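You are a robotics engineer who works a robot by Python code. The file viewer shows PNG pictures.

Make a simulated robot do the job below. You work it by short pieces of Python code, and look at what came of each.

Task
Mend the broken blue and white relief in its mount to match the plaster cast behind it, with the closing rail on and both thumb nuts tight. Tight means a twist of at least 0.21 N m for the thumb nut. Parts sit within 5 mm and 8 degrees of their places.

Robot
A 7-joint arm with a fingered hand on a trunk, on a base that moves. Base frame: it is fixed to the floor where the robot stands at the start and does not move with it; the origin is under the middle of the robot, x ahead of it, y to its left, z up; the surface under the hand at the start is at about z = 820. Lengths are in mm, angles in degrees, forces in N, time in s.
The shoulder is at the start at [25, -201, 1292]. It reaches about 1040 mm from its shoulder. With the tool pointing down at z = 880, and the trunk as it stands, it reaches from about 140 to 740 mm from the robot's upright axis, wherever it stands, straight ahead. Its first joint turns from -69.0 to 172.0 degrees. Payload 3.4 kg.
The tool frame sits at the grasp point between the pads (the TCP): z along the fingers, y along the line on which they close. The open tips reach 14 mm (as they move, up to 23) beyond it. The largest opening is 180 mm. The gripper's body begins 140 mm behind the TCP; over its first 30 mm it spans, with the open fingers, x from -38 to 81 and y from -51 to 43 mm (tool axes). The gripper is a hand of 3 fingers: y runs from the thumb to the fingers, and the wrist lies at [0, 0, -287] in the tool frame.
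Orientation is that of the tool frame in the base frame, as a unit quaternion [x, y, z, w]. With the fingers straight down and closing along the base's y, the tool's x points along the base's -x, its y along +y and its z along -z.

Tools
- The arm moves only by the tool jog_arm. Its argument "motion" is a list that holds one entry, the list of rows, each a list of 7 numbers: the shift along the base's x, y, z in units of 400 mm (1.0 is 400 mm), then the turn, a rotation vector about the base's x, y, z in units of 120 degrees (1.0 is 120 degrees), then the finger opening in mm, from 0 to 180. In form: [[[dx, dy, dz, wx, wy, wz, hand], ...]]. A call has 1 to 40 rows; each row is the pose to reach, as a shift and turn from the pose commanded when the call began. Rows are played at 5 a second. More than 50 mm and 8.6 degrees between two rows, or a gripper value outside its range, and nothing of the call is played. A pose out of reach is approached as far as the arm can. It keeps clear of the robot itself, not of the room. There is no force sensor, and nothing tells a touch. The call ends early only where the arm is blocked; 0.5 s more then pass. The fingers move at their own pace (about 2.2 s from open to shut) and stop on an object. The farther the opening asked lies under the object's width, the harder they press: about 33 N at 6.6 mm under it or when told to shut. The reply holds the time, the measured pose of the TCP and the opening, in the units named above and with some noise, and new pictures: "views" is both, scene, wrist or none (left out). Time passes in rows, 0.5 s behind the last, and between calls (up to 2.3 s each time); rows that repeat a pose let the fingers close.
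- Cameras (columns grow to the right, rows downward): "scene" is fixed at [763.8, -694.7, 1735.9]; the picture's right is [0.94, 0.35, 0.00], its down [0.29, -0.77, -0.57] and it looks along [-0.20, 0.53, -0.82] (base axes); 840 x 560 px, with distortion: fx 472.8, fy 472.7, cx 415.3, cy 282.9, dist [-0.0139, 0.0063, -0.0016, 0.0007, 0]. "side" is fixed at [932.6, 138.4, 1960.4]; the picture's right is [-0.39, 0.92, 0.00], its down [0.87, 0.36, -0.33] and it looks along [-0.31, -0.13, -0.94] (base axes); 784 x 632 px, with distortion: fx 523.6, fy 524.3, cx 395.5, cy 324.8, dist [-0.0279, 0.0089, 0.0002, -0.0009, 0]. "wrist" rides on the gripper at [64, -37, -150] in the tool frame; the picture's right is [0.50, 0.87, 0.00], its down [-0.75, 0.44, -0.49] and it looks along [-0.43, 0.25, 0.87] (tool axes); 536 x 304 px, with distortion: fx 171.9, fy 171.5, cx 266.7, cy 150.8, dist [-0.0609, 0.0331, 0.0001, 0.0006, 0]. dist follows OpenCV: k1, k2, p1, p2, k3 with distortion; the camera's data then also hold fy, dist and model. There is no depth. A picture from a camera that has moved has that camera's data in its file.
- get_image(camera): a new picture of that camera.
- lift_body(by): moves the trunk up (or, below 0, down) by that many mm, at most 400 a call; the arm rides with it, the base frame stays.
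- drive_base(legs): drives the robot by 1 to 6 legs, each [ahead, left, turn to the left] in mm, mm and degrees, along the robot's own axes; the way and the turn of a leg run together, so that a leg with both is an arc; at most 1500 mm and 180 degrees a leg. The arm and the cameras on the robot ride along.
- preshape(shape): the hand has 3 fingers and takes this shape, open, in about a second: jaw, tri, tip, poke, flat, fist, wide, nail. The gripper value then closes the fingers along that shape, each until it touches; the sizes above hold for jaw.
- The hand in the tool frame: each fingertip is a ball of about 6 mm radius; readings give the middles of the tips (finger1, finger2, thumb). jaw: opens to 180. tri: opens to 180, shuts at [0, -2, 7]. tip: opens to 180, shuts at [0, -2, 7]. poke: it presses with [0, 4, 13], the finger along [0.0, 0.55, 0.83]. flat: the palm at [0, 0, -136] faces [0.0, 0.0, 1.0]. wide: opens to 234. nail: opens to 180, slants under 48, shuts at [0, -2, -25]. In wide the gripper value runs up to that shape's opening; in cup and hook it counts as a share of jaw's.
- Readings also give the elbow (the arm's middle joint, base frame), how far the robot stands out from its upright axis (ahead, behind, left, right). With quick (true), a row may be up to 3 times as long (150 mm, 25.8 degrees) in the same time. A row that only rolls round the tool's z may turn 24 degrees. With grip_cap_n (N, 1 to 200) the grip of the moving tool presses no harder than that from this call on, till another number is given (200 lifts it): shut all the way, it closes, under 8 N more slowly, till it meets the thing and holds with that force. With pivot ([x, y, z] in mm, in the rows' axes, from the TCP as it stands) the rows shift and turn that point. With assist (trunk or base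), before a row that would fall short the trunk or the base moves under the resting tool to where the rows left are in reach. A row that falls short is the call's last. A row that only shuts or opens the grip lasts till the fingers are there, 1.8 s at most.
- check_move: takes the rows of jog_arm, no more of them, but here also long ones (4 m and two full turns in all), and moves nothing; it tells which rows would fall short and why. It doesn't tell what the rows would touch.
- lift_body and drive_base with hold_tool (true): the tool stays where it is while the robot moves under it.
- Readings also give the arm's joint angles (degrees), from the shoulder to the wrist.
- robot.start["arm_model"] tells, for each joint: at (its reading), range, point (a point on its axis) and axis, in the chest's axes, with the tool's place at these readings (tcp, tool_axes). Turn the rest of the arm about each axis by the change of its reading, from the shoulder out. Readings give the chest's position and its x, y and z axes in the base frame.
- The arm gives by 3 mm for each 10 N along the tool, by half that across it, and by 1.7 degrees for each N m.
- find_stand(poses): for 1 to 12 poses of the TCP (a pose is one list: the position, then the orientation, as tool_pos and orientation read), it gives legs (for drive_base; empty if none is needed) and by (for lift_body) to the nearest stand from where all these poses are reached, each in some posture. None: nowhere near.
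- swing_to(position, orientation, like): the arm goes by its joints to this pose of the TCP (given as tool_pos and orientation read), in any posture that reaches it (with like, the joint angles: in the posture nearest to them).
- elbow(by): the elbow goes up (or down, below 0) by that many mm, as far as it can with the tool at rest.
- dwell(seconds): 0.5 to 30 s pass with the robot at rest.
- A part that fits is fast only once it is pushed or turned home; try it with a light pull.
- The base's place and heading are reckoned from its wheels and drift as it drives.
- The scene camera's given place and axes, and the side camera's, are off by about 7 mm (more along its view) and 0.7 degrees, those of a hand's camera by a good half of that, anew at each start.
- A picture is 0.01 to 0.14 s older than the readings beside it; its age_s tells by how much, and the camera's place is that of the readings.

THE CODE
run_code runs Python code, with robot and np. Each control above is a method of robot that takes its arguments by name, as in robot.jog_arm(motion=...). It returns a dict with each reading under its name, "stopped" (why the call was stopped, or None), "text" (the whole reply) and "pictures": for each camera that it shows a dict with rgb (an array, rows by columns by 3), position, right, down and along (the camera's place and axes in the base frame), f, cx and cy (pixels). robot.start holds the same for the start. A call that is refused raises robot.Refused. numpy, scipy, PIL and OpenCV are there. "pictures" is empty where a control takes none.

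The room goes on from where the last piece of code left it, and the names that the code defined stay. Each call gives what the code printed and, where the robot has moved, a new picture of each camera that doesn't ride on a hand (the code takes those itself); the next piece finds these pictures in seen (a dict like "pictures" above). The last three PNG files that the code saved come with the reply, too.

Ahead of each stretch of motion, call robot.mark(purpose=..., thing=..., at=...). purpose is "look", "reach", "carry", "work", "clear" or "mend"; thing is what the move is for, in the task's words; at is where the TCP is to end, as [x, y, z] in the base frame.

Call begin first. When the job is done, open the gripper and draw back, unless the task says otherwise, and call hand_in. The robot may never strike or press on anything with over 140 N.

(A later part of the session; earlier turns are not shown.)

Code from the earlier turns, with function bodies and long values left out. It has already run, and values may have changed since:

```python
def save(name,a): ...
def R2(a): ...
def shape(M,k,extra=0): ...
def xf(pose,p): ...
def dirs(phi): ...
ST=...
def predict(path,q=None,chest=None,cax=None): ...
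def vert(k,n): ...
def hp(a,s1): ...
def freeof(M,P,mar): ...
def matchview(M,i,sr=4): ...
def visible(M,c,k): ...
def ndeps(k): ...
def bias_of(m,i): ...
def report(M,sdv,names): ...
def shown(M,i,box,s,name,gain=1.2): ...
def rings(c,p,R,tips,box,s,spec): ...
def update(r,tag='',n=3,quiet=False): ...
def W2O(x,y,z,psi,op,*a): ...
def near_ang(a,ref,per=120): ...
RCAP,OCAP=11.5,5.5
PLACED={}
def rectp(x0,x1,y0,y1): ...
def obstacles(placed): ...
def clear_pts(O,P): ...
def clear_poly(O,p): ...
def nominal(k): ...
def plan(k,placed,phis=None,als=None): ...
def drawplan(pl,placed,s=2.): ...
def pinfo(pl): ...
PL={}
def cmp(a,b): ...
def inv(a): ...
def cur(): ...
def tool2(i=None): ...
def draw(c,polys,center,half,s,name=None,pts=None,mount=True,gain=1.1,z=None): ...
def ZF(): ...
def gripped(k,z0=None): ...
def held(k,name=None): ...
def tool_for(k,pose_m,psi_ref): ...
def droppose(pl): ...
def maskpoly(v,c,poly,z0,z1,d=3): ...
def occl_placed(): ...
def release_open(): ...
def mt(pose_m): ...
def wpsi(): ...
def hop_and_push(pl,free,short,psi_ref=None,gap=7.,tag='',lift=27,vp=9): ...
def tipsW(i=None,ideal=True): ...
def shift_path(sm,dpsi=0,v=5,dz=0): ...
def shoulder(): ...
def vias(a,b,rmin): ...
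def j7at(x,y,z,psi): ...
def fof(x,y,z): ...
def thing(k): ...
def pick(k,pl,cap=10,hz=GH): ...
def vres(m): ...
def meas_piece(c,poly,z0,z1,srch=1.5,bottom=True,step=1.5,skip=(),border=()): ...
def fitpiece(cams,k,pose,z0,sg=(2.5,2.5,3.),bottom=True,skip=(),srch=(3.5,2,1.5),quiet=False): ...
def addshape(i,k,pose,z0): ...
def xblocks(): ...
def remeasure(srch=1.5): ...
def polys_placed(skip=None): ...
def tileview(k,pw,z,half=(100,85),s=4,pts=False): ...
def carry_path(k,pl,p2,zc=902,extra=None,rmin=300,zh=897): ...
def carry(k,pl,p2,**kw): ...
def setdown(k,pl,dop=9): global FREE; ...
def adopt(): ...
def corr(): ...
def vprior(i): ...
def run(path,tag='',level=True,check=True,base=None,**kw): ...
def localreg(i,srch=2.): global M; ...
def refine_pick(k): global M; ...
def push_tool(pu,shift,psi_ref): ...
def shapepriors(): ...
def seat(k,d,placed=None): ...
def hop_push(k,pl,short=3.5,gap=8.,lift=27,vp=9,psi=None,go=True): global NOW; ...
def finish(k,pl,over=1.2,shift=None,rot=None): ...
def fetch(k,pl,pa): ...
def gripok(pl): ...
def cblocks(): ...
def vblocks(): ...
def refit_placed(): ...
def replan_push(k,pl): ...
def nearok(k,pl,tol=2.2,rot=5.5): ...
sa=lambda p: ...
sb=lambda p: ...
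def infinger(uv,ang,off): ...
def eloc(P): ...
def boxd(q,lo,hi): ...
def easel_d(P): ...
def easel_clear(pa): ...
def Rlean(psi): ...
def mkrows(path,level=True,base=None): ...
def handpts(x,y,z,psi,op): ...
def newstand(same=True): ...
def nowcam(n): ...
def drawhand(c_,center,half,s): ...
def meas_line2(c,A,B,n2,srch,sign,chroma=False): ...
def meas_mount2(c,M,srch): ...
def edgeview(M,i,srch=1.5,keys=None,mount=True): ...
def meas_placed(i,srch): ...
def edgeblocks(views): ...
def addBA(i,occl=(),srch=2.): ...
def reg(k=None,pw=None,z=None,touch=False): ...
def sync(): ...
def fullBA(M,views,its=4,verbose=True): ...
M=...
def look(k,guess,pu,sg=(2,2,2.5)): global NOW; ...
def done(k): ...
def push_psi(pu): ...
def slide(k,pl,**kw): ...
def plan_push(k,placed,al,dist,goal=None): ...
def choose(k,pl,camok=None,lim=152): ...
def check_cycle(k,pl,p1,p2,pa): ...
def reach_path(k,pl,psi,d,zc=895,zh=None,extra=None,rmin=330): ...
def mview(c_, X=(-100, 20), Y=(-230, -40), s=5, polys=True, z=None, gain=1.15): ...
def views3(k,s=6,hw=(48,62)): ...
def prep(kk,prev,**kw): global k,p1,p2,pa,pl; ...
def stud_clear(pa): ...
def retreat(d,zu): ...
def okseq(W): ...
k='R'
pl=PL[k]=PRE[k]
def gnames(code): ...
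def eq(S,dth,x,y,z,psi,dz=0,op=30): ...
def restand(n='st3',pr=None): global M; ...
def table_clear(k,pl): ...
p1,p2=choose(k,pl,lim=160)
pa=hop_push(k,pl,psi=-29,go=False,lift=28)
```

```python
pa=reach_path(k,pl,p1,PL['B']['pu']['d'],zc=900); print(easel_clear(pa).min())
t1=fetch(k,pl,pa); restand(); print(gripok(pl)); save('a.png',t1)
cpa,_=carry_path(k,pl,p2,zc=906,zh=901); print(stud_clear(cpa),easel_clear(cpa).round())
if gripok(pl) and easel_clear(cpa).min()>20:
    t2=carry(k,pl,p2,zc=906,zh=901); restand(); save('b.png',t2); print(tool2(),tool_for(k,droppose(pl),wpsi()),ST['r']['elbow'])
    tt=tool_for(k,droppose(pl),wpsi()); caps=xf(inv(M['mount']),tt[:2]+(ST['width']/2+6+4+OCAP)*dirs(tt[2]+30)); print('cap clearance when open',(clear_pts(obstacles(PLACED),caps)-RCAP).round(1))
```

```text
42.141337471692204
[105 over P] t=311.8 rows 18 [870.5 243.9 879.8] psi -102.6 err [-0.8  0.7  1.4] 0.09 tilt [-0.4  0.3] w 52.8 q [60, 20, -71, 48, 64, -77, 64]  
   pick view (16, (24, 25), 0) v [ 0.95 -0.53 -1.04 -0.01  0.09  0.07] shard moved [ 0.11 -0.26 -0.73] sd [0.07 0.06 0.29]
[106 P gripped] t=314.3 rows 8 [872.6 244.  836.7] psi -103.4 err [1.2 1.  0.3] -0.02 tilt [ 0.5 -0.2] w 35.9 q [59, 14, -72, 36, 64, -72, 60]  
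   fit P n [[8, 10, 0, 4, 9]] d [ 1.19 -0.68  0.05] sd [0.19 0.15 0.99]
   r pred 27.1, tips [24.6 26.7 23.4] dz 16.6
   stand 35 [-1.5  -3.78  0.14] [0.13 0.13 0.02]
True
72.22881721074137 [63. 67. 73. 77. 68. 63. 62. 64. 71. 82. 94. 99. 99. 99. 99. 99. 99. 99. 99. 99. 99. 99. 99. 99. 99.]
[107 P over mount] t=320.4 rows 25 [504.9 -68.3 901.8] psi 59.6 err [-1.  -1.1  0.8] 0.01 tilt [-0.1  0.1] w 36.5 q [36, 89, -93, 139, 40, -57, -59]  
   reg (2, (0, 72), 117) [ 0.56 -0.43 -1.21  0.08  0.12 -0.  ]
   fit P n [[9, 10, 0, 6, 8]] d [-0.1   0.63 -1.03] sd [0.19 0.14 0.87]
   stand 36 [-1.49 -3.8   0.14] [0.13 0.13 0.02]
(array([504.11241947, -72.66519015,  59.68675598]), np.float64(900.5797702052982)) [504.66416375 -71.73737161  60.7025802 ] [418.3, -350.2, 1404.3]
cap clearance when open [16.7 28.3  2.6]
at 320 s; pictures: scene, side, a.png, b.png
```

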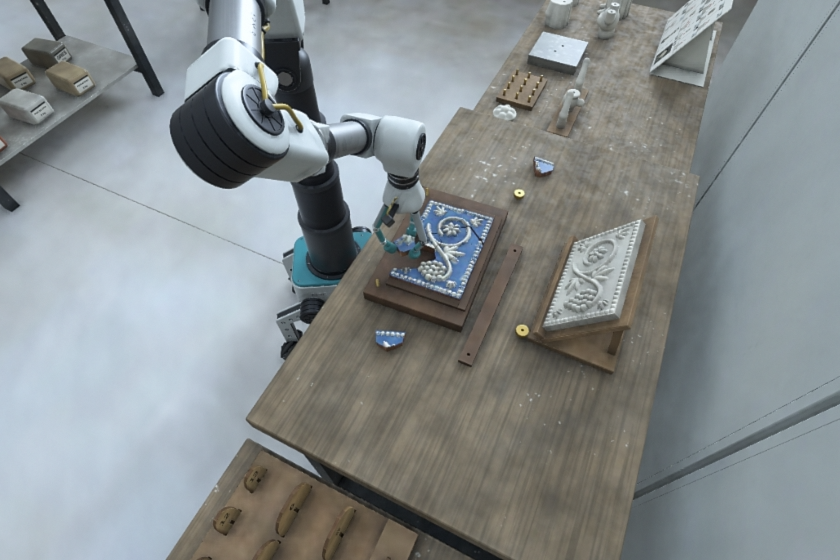

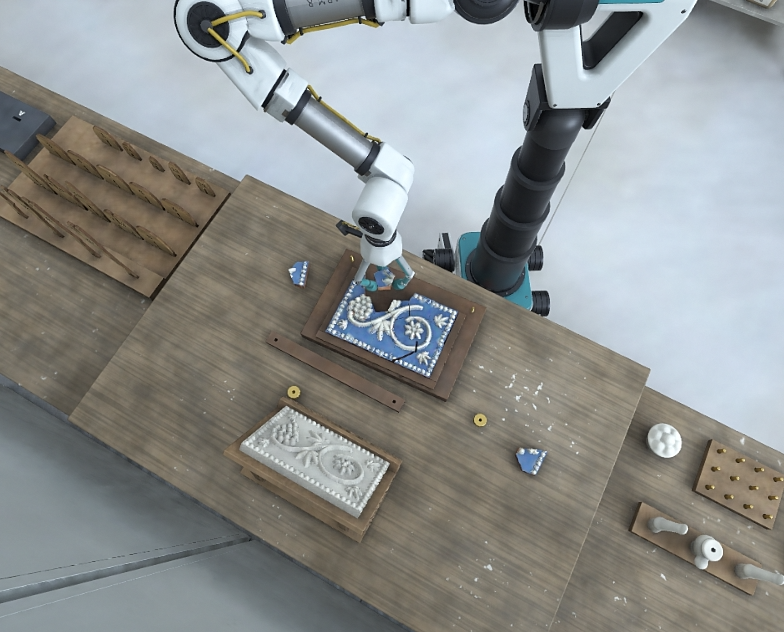

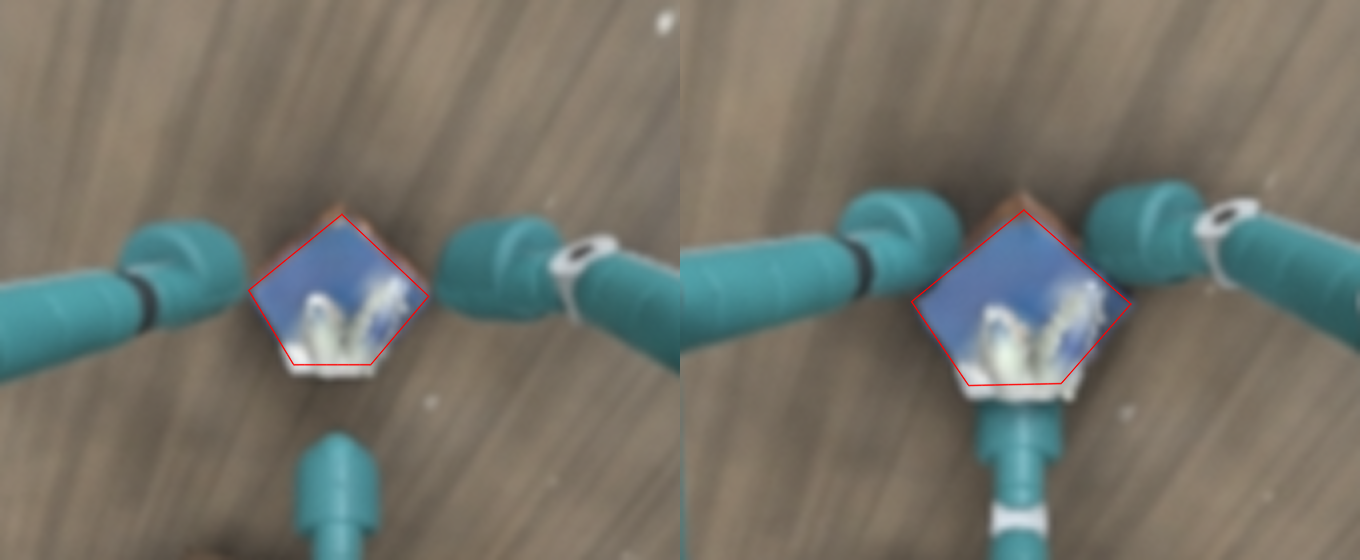

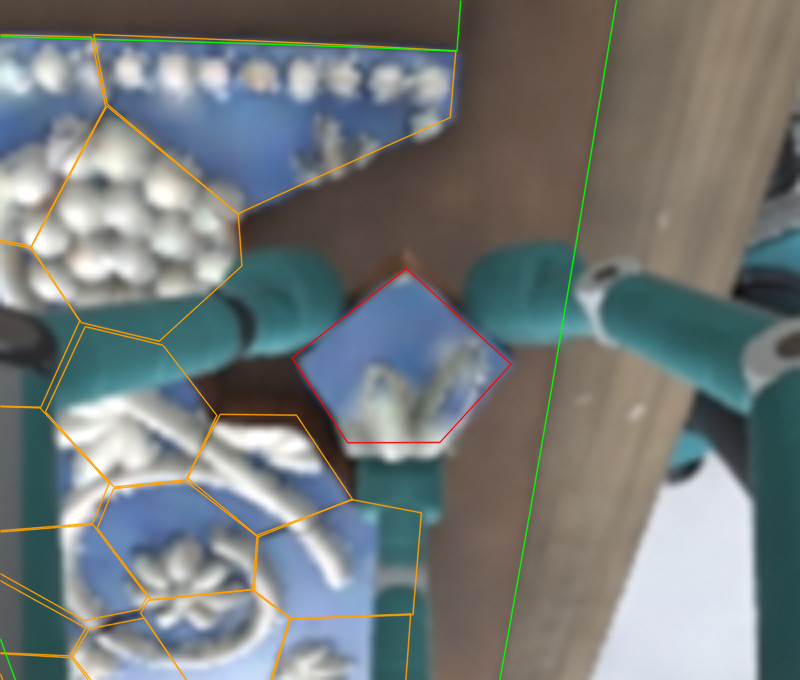

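```python
pl['dist']+=4.; t3=setdown(k,pl,dop=8); restand(); save('b.png',t3)
print(seat(k,pl['pu']['d'])-nominal(k)); replan_push(k,pl); print(seat(k,pl['pu']['d'])-nominal(k),wpsi(),push_psi(pl['pu']),ST['q'][6])
pa=hop_push(k,pl,psi=48,go=False,lift=29); print(robot.check_move(motion=[mkrows(pa)])['text']); print(predict(pa)[::2].round()); print(stud_clear(pa)); save('a.png',drawplan(pl,PLACED,3.))
```

```text
[108 P set down] t=322.4 rows 7 [501.8 -67.4 865. ] psi 60.4 err [-0.4  1.4  0.4] -0.16 tilt [ 0.1 -0.4] w 43.3 q [33, 85, -95, 134, 35, -56, -57]  
   reg (2, (0, 92), 158) [-0.11 -0.87 -0.72  0.22  0.11 -0.01]
   fit P n [[11, 10, 0, 4, 13]] d [-0.18 -0.13  0.5 ] sd [0.15 0.13 0.69]
   free-drop [-0.3  0.5  0.3]
   stand 37 [-1.5  -3.8   0.14] [0.13 0.13 0.02]
[-0.00950364 -2.63823494  0.        ]
P al 14 dist 49 grip phi 92 r 27.1 ang 19 cv 9.6 push r 13.4 phi -162 [ 36. -47.] [-11.  10.] cl 3.3
[-0.00950364 -2.63823494  0.        ] 60.52354292995104 45.78141978020045 -57.3
every row is in reach
fingertips at the last pose, as now bent (base frame): [[489.0, -72.0, 861.0], [523.0, -35.0, 861.0], [535.0, -83.0, 861.0]]
[[ 33.  85. -94. 134.  37. -54. -59.   0.]
 [ 35.  88. -93. 137.  39. -56. -59.   0.]
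 [ 31.  90. -96. 140.  31. -55. -40.   0.]
 [ 30.  87. -98. 137.  28. -53. -38.   0.]
 [ 31.  86. -96. 136.  32. -54. -41.   0.]
 [ 33.  86. -95. 134.  35. -54. -43.   0.]
 [ 34.  85. -94. 133.  38. -55. -45.   0.]
 [ 35.  84. -94. 133.  39. -55. -45.   0.]]
61.35788861604841
at 322 s; pictures: scene, side, b.png, a.png
```

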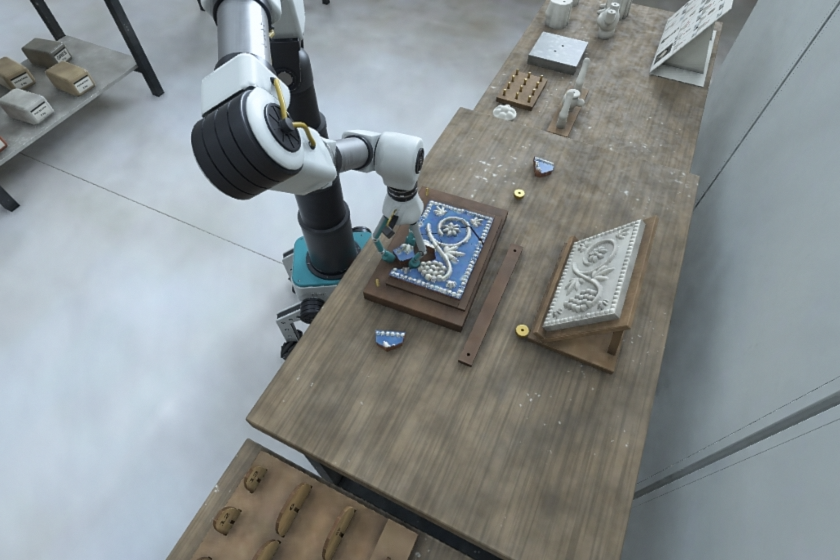

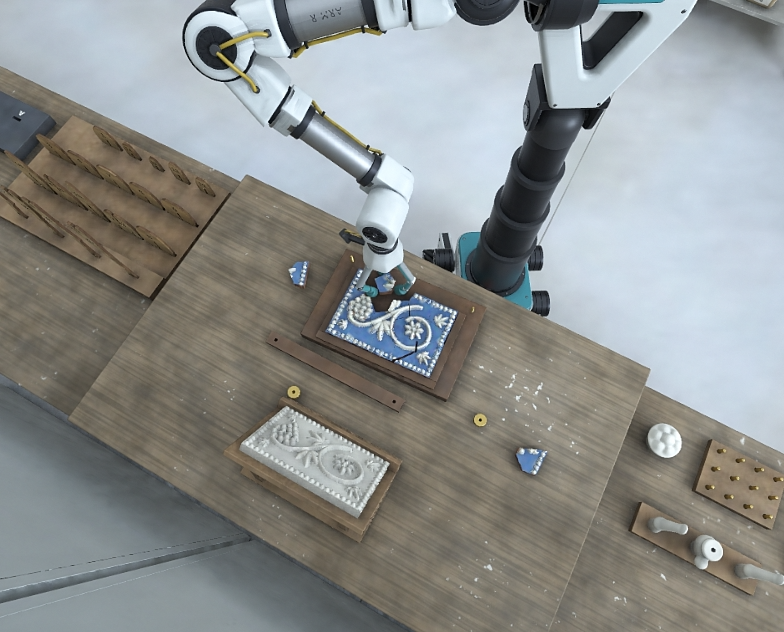

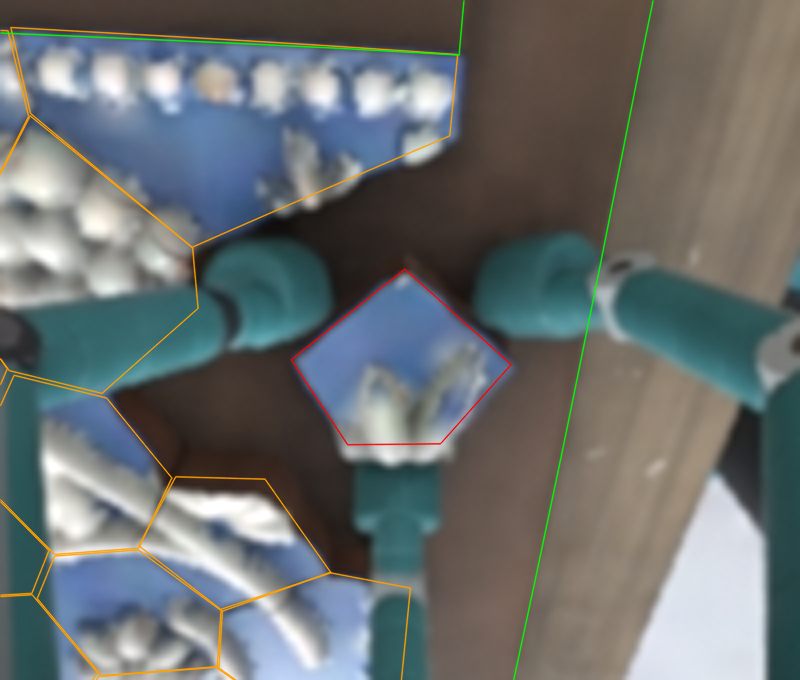

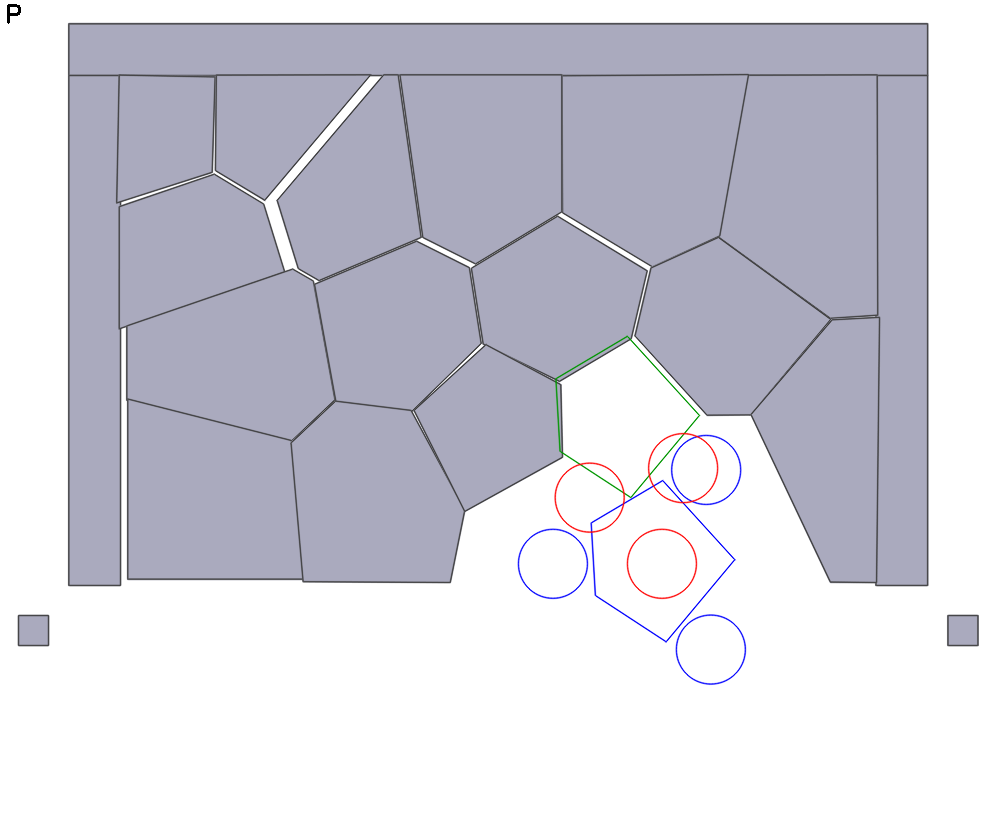

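```python
t1=hop_push(k,pl,psi=46,short=1.5,lift=30); restand(); print(ST['nowsd'],ST['r']['elbow']); save('a.png',views3(k))
```

```text
[109 P slid] t=325.8 rows 15 [518.4 -62.8 867.6] psi 46.0 err [ 1.3  0.6 -0.4] 0.37 tilt [ 0.4 -0.2] w 15.2 q [33, 84, -92, 133, 38, -56, -45]  
   reg (1, (0, 96), 146) [-1.14 -0.24  0.18  0.04  0.09  0.02]
   fit P n [[0, 0, 0, 0, 3]] d [-0.83 -0.94  0.3 ] sd [1.56 1.41 2.39]
   to seat [ 2.3  1.3 -0.3] vs nominal [-2.3 -4.   0.3] tips [5.4 5.9]
   stand 38 [-1.52 -3.79  0.14] [0.12 0.12 0.02]
[1.56077576 1.4051202  2.38629455] [428.2, -341.1, 1373.9]
at 326 s; pictures: scene, side, a.png
```

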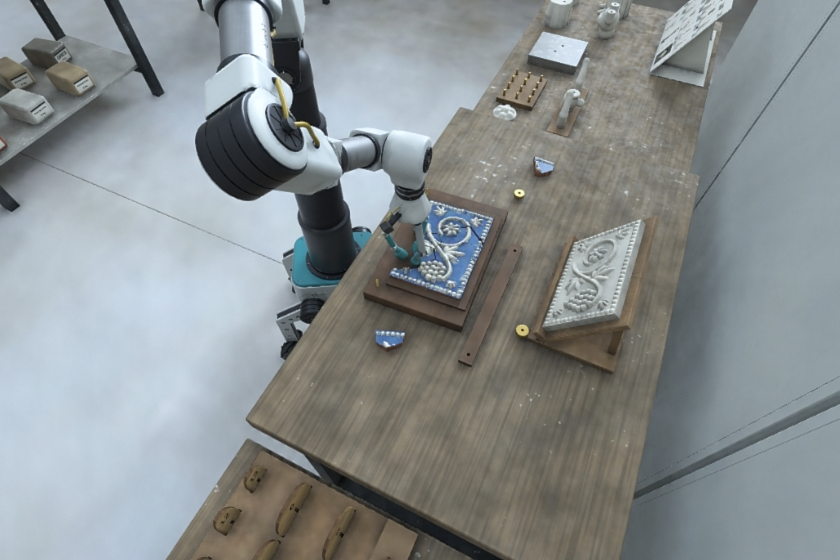

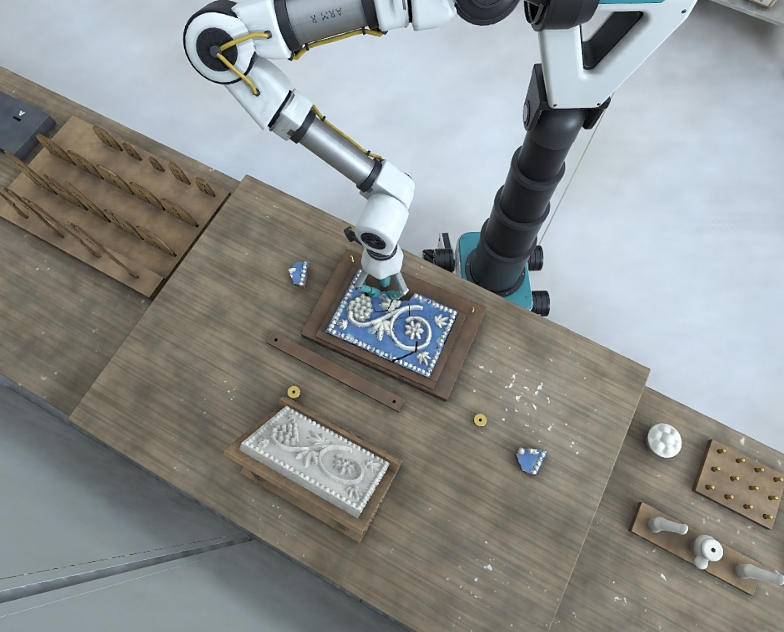

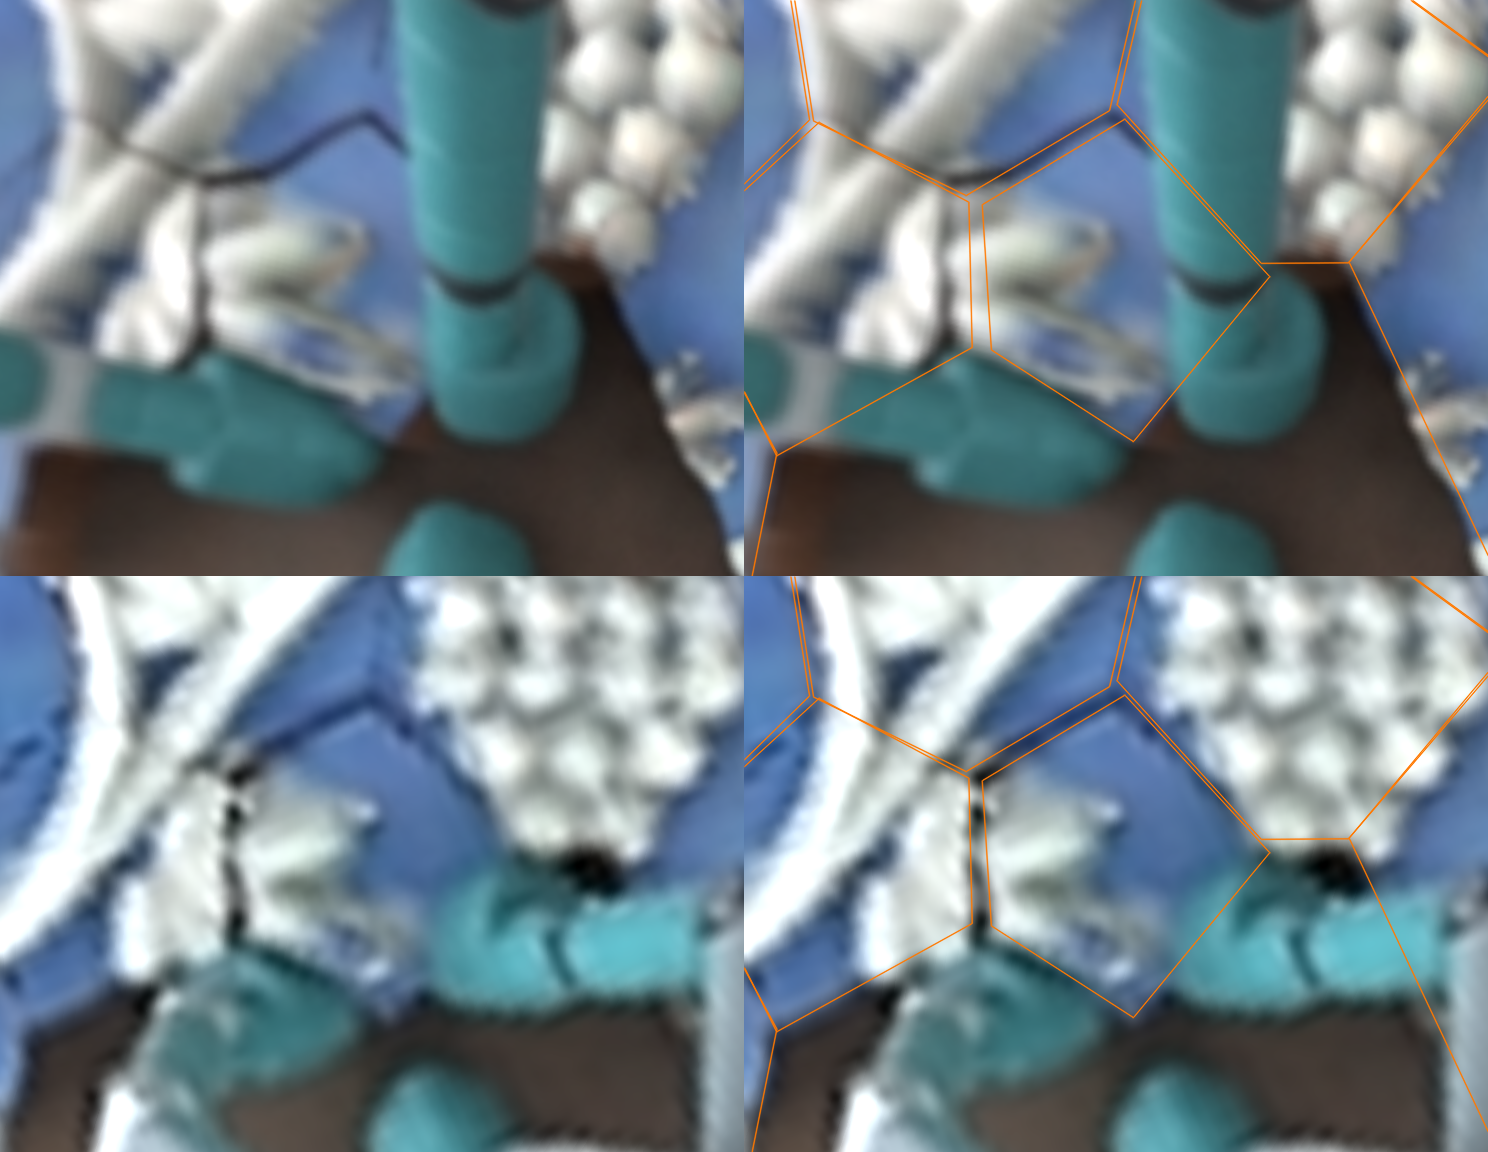

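```python
im=finish(k,pl,shift=(2.6,1.8),rot=0); print(ST['nowsd']); save('a.png',views3(k))
NOW=nominal(k)+np.array([-0.5,-2.2,0.]); done(k)
prep('O','P'); print(stud_clear(pa),table_clear(k,pl)); save('b.png',drawplan(pl,PLACED,3.)); print(easel_clear(pa).min()); print(predict(pa)[::3].round())
```

```text
[110 P home] t=326.4 rows 2 [519.9 -61.3 869. ] psi 46.1 err [-0.1  0.1  1.2] 0.01 tilt [ 0.3 -0.1] w 15.1 q [33, 84, -92, 133, 39, -56, -45]  
   reg (1, (0, 94), 155) [ 0.04 -0.53 -1.05  0.02  0.1   0.04]
   fit P n [[0, 0, 0, 0, 3]] d [ 0.07  0.07 -0.06] sd [0.79 0.73 1.15]
   to seat [-0.1 -0.1  0.1] vs nominal [ 0.1 -2.6 -0.1] tips [5.3 5.7]
[0.79111246 0.72647275 1.15417948]
O al -7 dist 45 grip phi 48 r 29.8 ang 12 cv 14.7 push r 12.6 phi 180 [7. 7.] [-14.  14.] cl 12.5
cone (np.float64(-39.854656417936944), np.float64(25.99952271010372), ['B', 'L', 'P'])
   psi options [(26.1, 40.2, 136.2, -57, -131), (29.3, -79.8, 16.2, 63, -11)] ik 0.1 0.1
   cycle of 16 : every row is in reach
17 easel 99 push psi 148.24528839957938 angs [ -2. -12.  -8.]
83.84451306713609 99
99
[[ 33.  84. -92. 132.  40. -55. -46.   0.]
 [ 37.  82. -89. 136.  45. -62. -46.   0.]
 [ 44.  65. -84. 127.  53. -73. -43.   0.]
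 [ 51.  49. -82. 112.  58. -79. -43.   0.]
 [ 56.  32. -81.  91.  61. -81. -47.   0.]
 [ 60.  17. -82.  68.  64. -78. -54.   0.]]
at 326 s; pictures: scene, side, a.png, b.png
```

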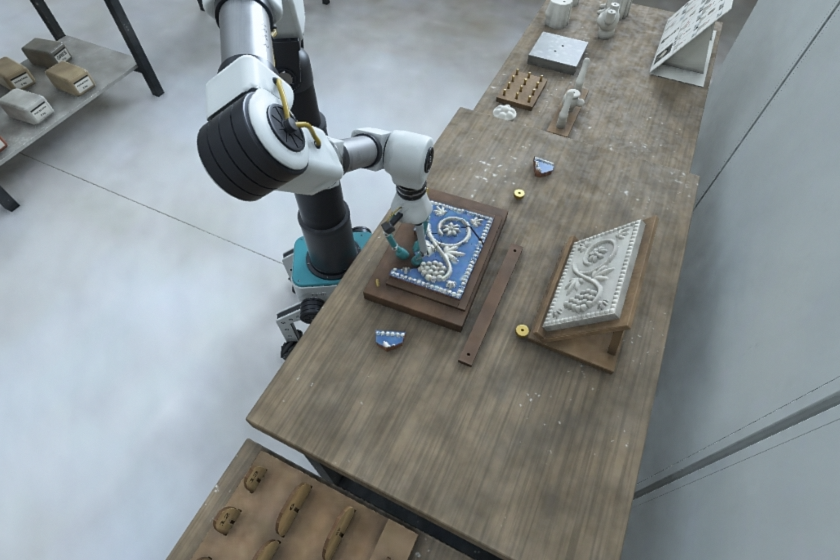

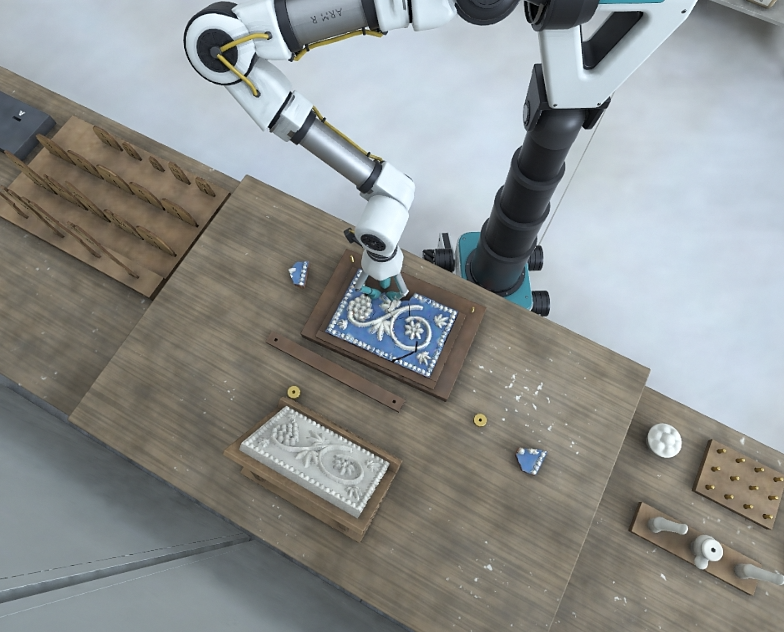

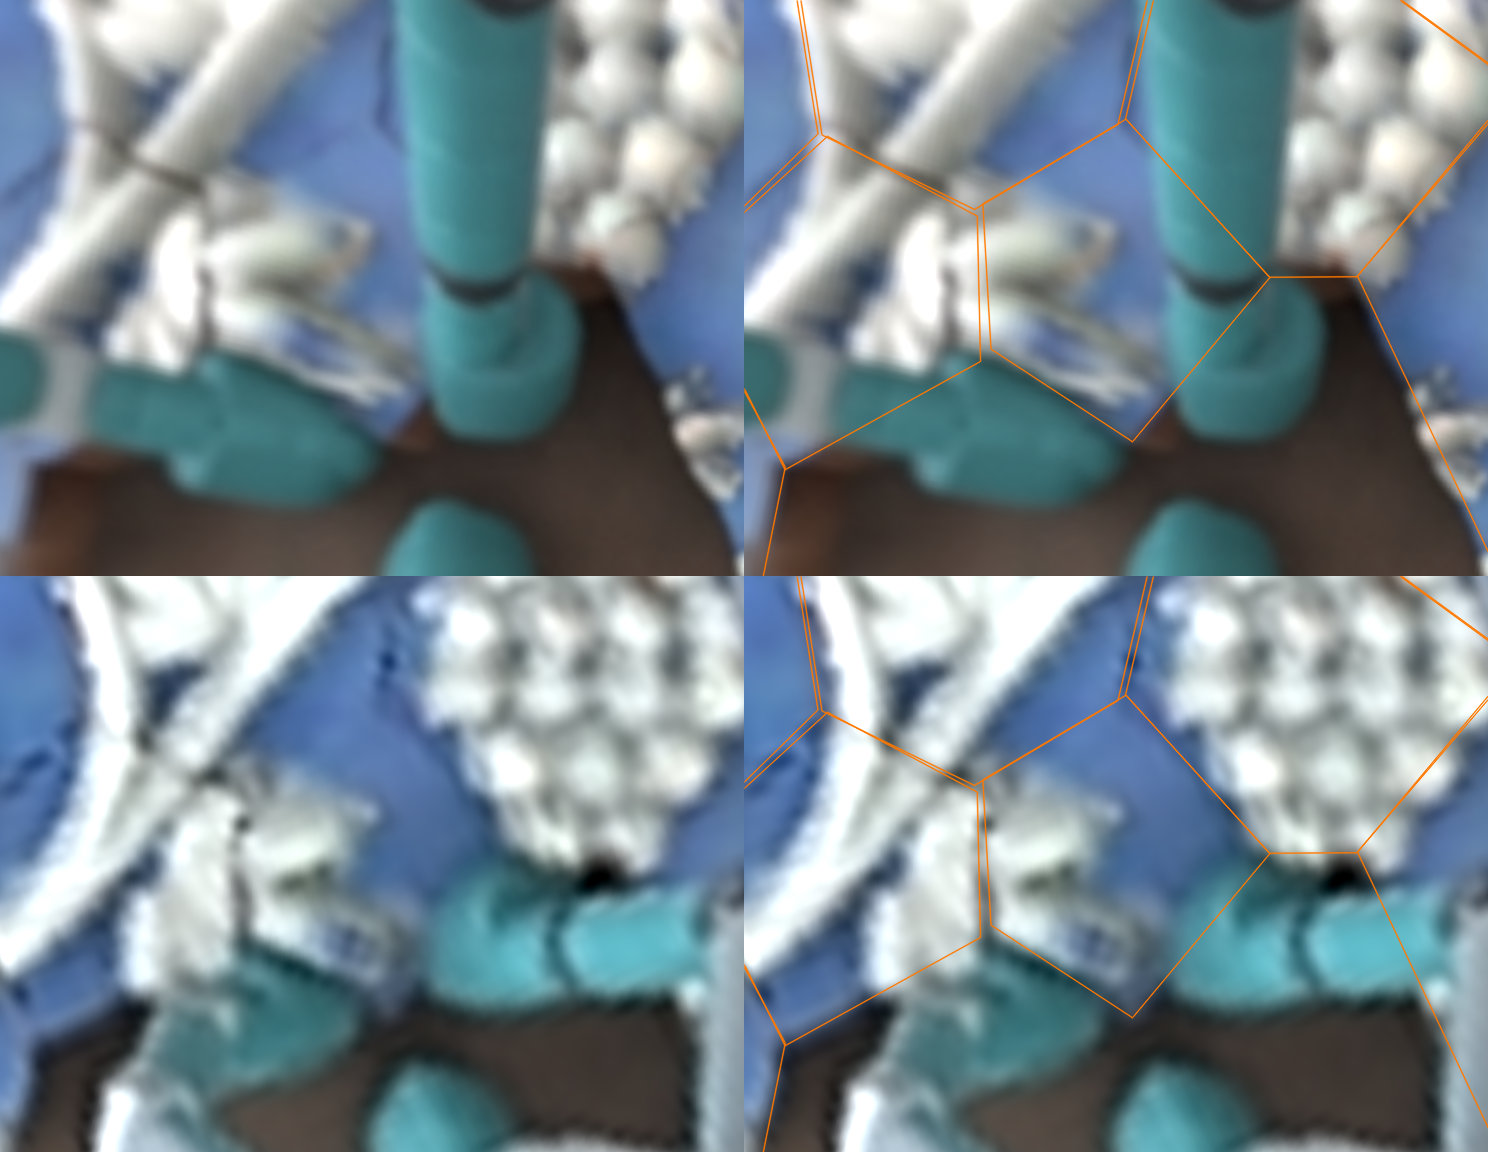

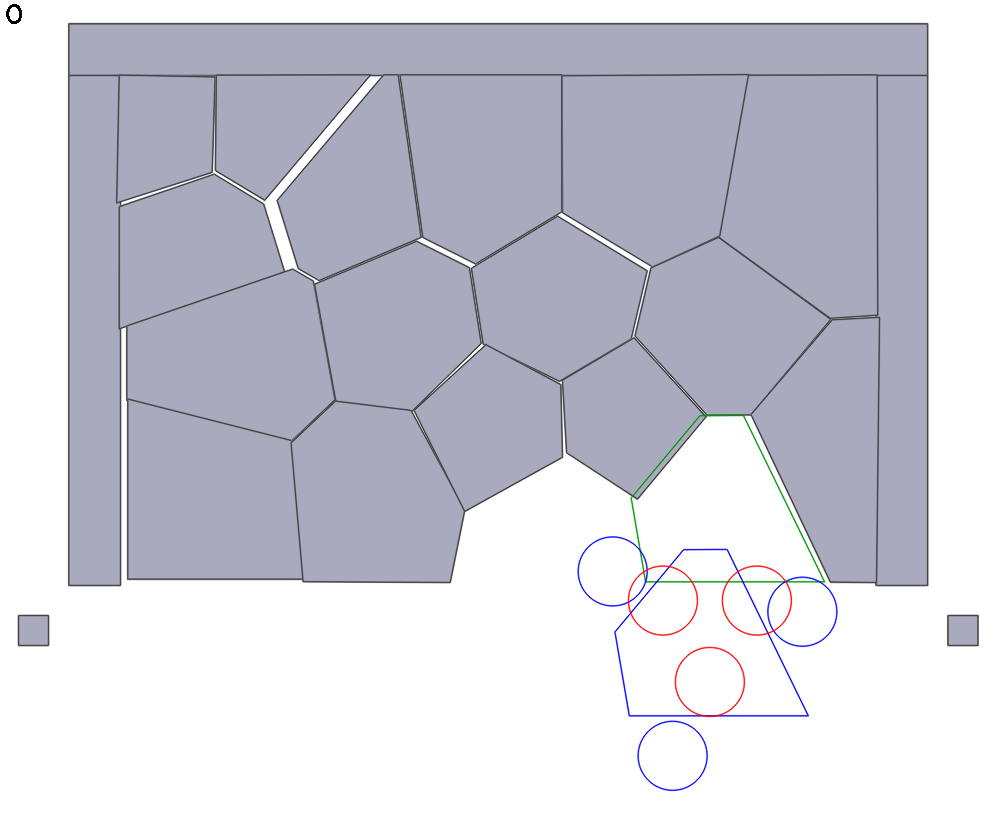

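```python
pa=reach_path(k,pl,p1,PL['P']['pu']['d'],zc=900)
t1=fetch(k,pl,pa); restand(); print(gripok(pl)); save('a.png',t1)
cpa,_=carry_path(k,pl,p2,zc=905,zh=900); print(stud_clear(cpa),easel_clear(cpa).min(),predict(cpa)[::4].round())
if gripok(pl) and easel_clear(cpa).min()>20:
    t2=carry(k,pl,p2,zc=905,zh=900); restand(); save('b.png',t2); print(tool2(),tool_for(k,droppose(pl),wpsi()),ST['r']['elbow'])
    tt=tool_for(k,droppose(pl),wpsi()); caps=xf(inv(M['mount']),tt[:2]+(ST['width']/2+6+4+OCAP)*dirs(tt[2]+30)); print('cap clearance when open',(clear_pts(obstacles(PLACED),caps)-RCAP).round(1))
```

```text
[111 over O] t=330.3 rows 17 [745.4 372.2 880.7] psi 40.0 err [0.4 0.8 2.2] -0.03 tilt [-0.   0.1] w 59.4 q [62, 17, -84, 68, 65, -77, -52]  
   pick view (30, (26, 0), 0) v [ 0.28  1.22 -0.89 -0.03 -0.03 -0.  ] shard moved [ 0.1   0.07 -0.15] sd [0.08 0.1  0.28]
[112 O gripped] t=333.6 rows 8 [744.4 368.9 837.6] psi 39.4 err [-0.6 -2.6  1.1] -0.45 tilt [-0.   0.2] w 45.5 q [59, 14, -85, 62, 64, -73, -55]  
   fit O n [[7, 1, 5, 9, 1]] d [-0.24 -0.44 -0.67] sd [0.13 0.3  0.6 ]
   r pred 29.8, tips [27.9 28.2 26.3] dz 17.0
   stand 40 [-1.51 -3.79  0.14] [0.12 0.12 0.02]
True
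50.103302656323415 99 [[  59.   15.  -85.   62.   65.  -74.  -55.    0.]
 [  60.   29.  -85.   88.   64.  -80.  -57.    0.]
 [  57.   52.  -90.  117.   59.  -76.  -77.    0.]
 [  52.   73.  -99.  135.   48.  -68. -105.    0.]
 [  44.   91. -107.  141.   34.  -55. -131.    0.]]
[113 O over mount] t=338.6 rows 18 [474.3 -76.2 898.6] psi 136.5 err [ 1.  -0.3 -1.4] 0.18 tilt [0.2 0.4] w 45.1 q [43, 91, -107, 142, 32, -56, -132]  
   reg (1, (76, 77), 88) [-1.75 -0.46  0.49  0.02 -0.03  0.01]
   fit O n [[4, 0, 6, 8, 0]] d [-0.89  1.82 -4.34] sd [0.35 0.15 0.72]
   stand 41 [-1.54 -3.79  0.14] [0.12 0.12 0.02]
(array([471.20796811, -80.7223353 , 136.65566612]), np.float64(899.1143489821546)) [472.72306277 -81.61419712 140.81297677] [404.5, -356.1, 1410.8]
cap clearance when open [63.7 -1.7 14.7]
at 339 s; pictures: scene, side, a.png, b.png
```

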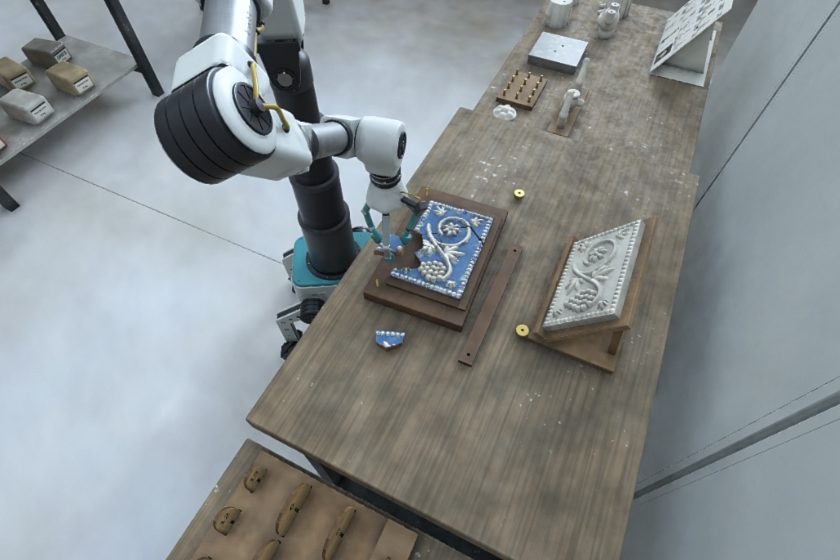

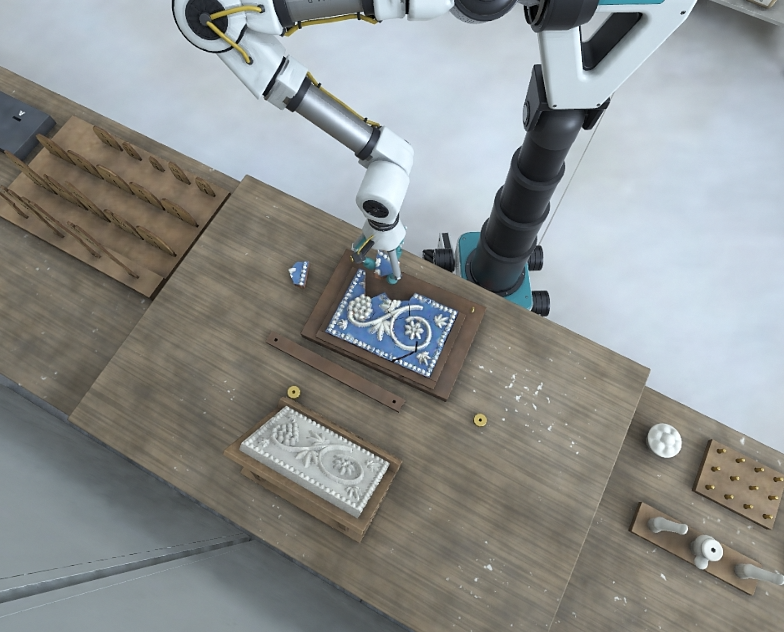

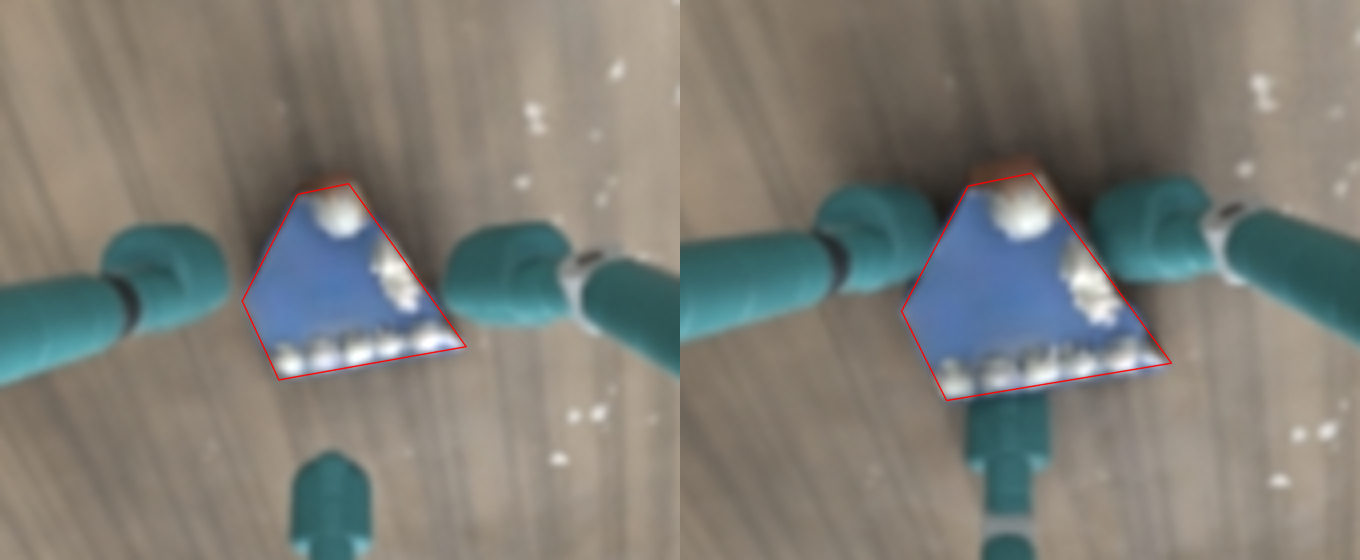

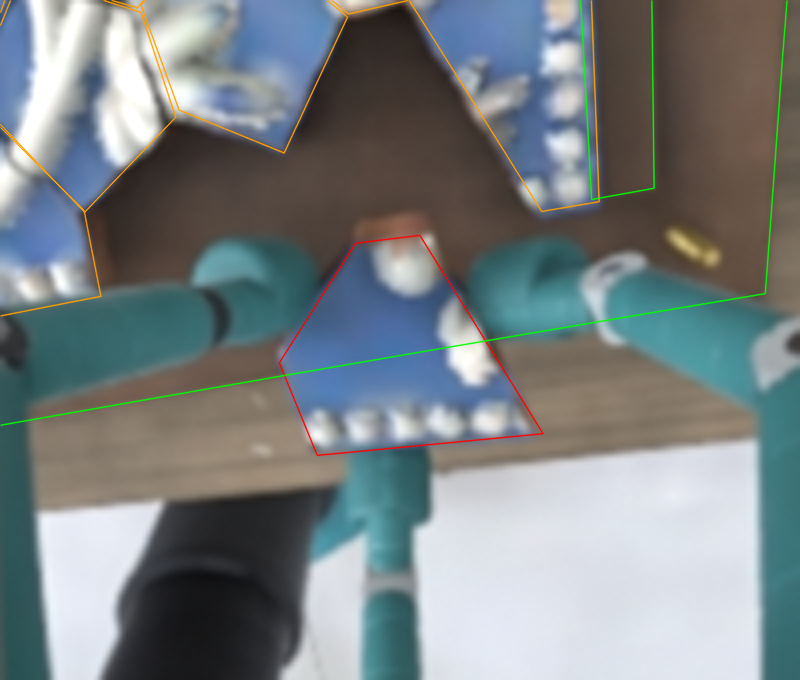

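```python
pl['dist']=48.; pl['pu']['d']=R2(-10)@np.array([1.,0])
tt=tool_for(k,droppose(pl),wpsi()); caps=xf(inv(M['mount']),tt[:2]+(ST['width']/2+6+4+OCAP)*dirs(tt[2]+30)); cl_=(clear_pts(obstacles(PLACED),caps)-RCAP); print('cap clearance when open',cl_.round(1),clear_poly(obstacles(PLACED),xf(droppose(pl),shape(M,k))))
if cl_.min()>2:
    t3=setdown(k,pl,dop=8); restand(); save('b.png',t3)
    print(seat(k,pl['pu']['d'])-nominal(k)); replan_push(k,pl); print(seat(k,pl['pu']['d'])-nominal(k),wpsi(),push_psi(pl['pu']),ST['q'][6])
    pa=hop_push(k,pl,psi=148,go=False,lift=28); print(robot.check_move(motion=[mkrows(pa)])['text']); print(predict(pa)[::2].round()); print(stud_clear(pa))
```

```text
cap clearance when open [67.6  2.1 18.2] 23.127713945324693
[114 O set down] t=341.1 rows 7 [472.5 -74.6 865.7] psi 140.5 err [ 0.9 -0.   0.7] -0.14 tilt [0. 0.] w 53.8 q [41, 87, -108, 137, 29, -54, -133]  
   reg (0, (102, 80), 118) [-0.81 -0.43 -0.82  0.04 -0.1   0.02]
   fit O n [[6, 0, 11, 9, 1]] d [ 0.83 -0.15 -1.57] sd [0.22 0.12 0.51]
   free-drop [ 1.2 -0.1 -1.7]
   stand 42 [-1.55 -3.81  0.14] [0.12 0.12 0.02]
[-0.08971466 -2.32125617  0.        ]
O al -13 dist 47 grip phi 48 r 29.8 ang 12 cv 14.7 push r 12.9 phi 180 [13. 13.] [-15.  14.] cl 13.6
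[-0.08971466 -2.32125617  0.        ] 140.6938426515593 148.2452883995794 -132.9
every row is in reach
fingertips at the last pose, as now bent (base frame): [[491.0, -109.0, 861.0], [443.0, -79.0, 861.0], [493.0, -53.0, 861.0]]
[[  41.   87. -107.  137.   31.  -53. -134.    0.]
 [  42.   90. -107.  141.   32.  -55. -136.    0.]
 [  39.   89. -110.  144.   22.  -56. -136.    0.]
 [  38.   87. -111.  140.   21.  -54. -135.    0.]
 [  39.   87. -110.  139.   25.  -53. -138.    0.]
 [  41.   88. -108.  137.   29.  -53. -141.    0.]
 [  42.   88. -108.  136.   31.  -52. -143.    0.]]
40.19061536361327
at 341 s; pictures: scene, side, b.png
```

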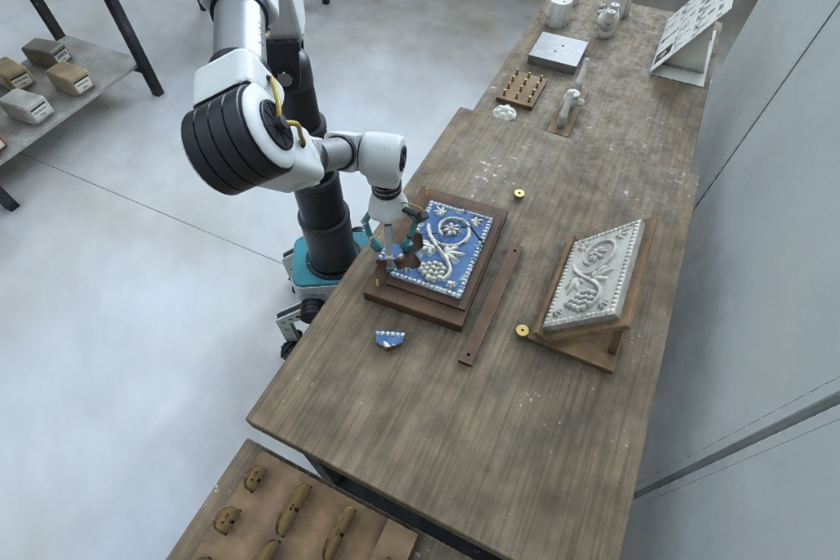

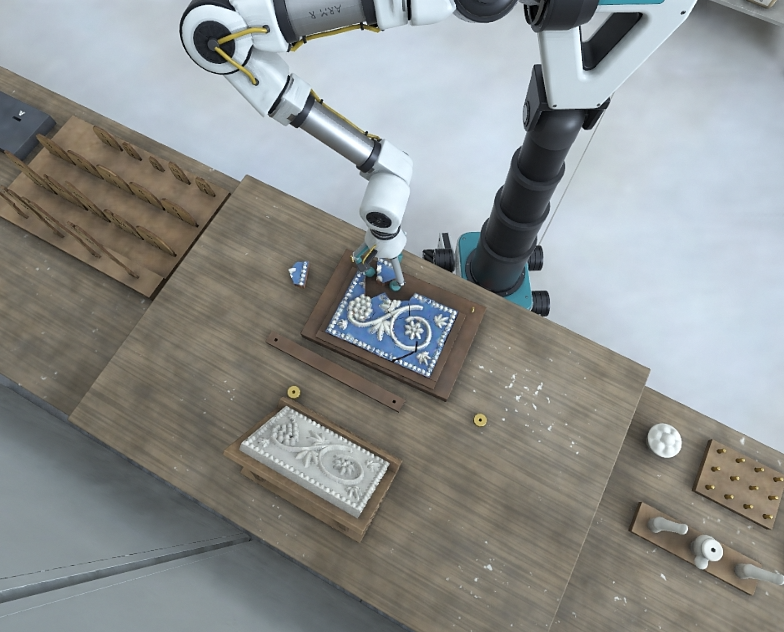

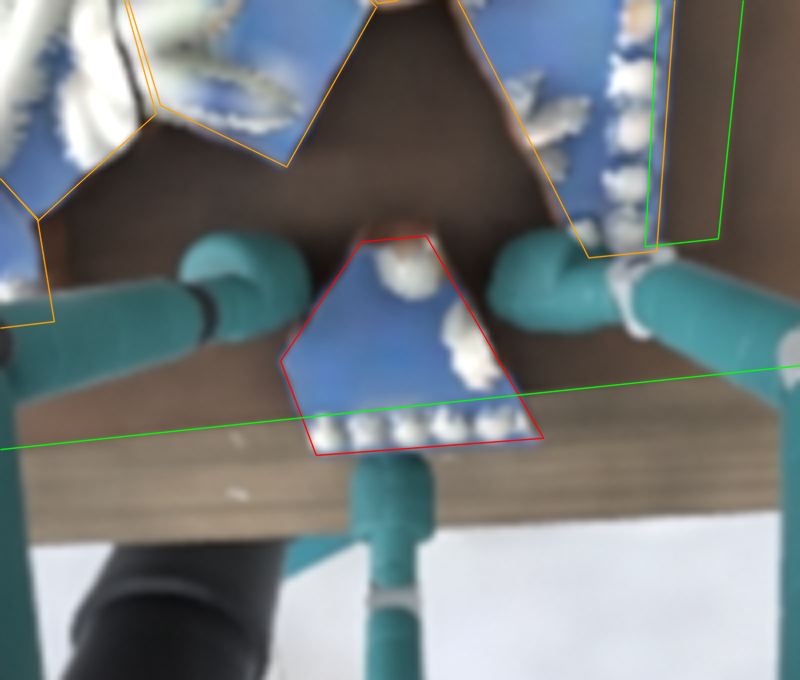

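```python
t1=hop_push(k,pl,psi=148,short=0.0,lift=27); restand(); print(ST['nowsd'],ST['r']['elbow']); save('a.png',views3(k))
```

```text
[115 O slid] t=344.7 rows 15 [479.  -80.4 867.8] psi 148.1 err [ 0.5  1.1 -0.2] -0.01 tilt [-0.1 -0.1] w 13.8 q [40, 88, -106, 136, 31, -53, -142]  
   reg (1, (104, 87), 109) [-1.04 -0.5  -0.05  0.01  0.02  0.06]
   fit O n [[0, 0, 0, 11, 6]] d [-0.64  2.82 -1.54] sd [0.41 0.15 1.4 ]
   to seat [ 0.7 -2.8  1.5] vs nominal [-0.8  0.5 -1.5] tips [ 8.6 10.3]
   stand 43 [-1.57 -3.8   0.14] [0.12 0.12 0.02]
[0.41318311 0.14827173 1.40056704] [418.5, -346.4, 1395.9]
at 345 s; pictures: scene, side, a.png
```

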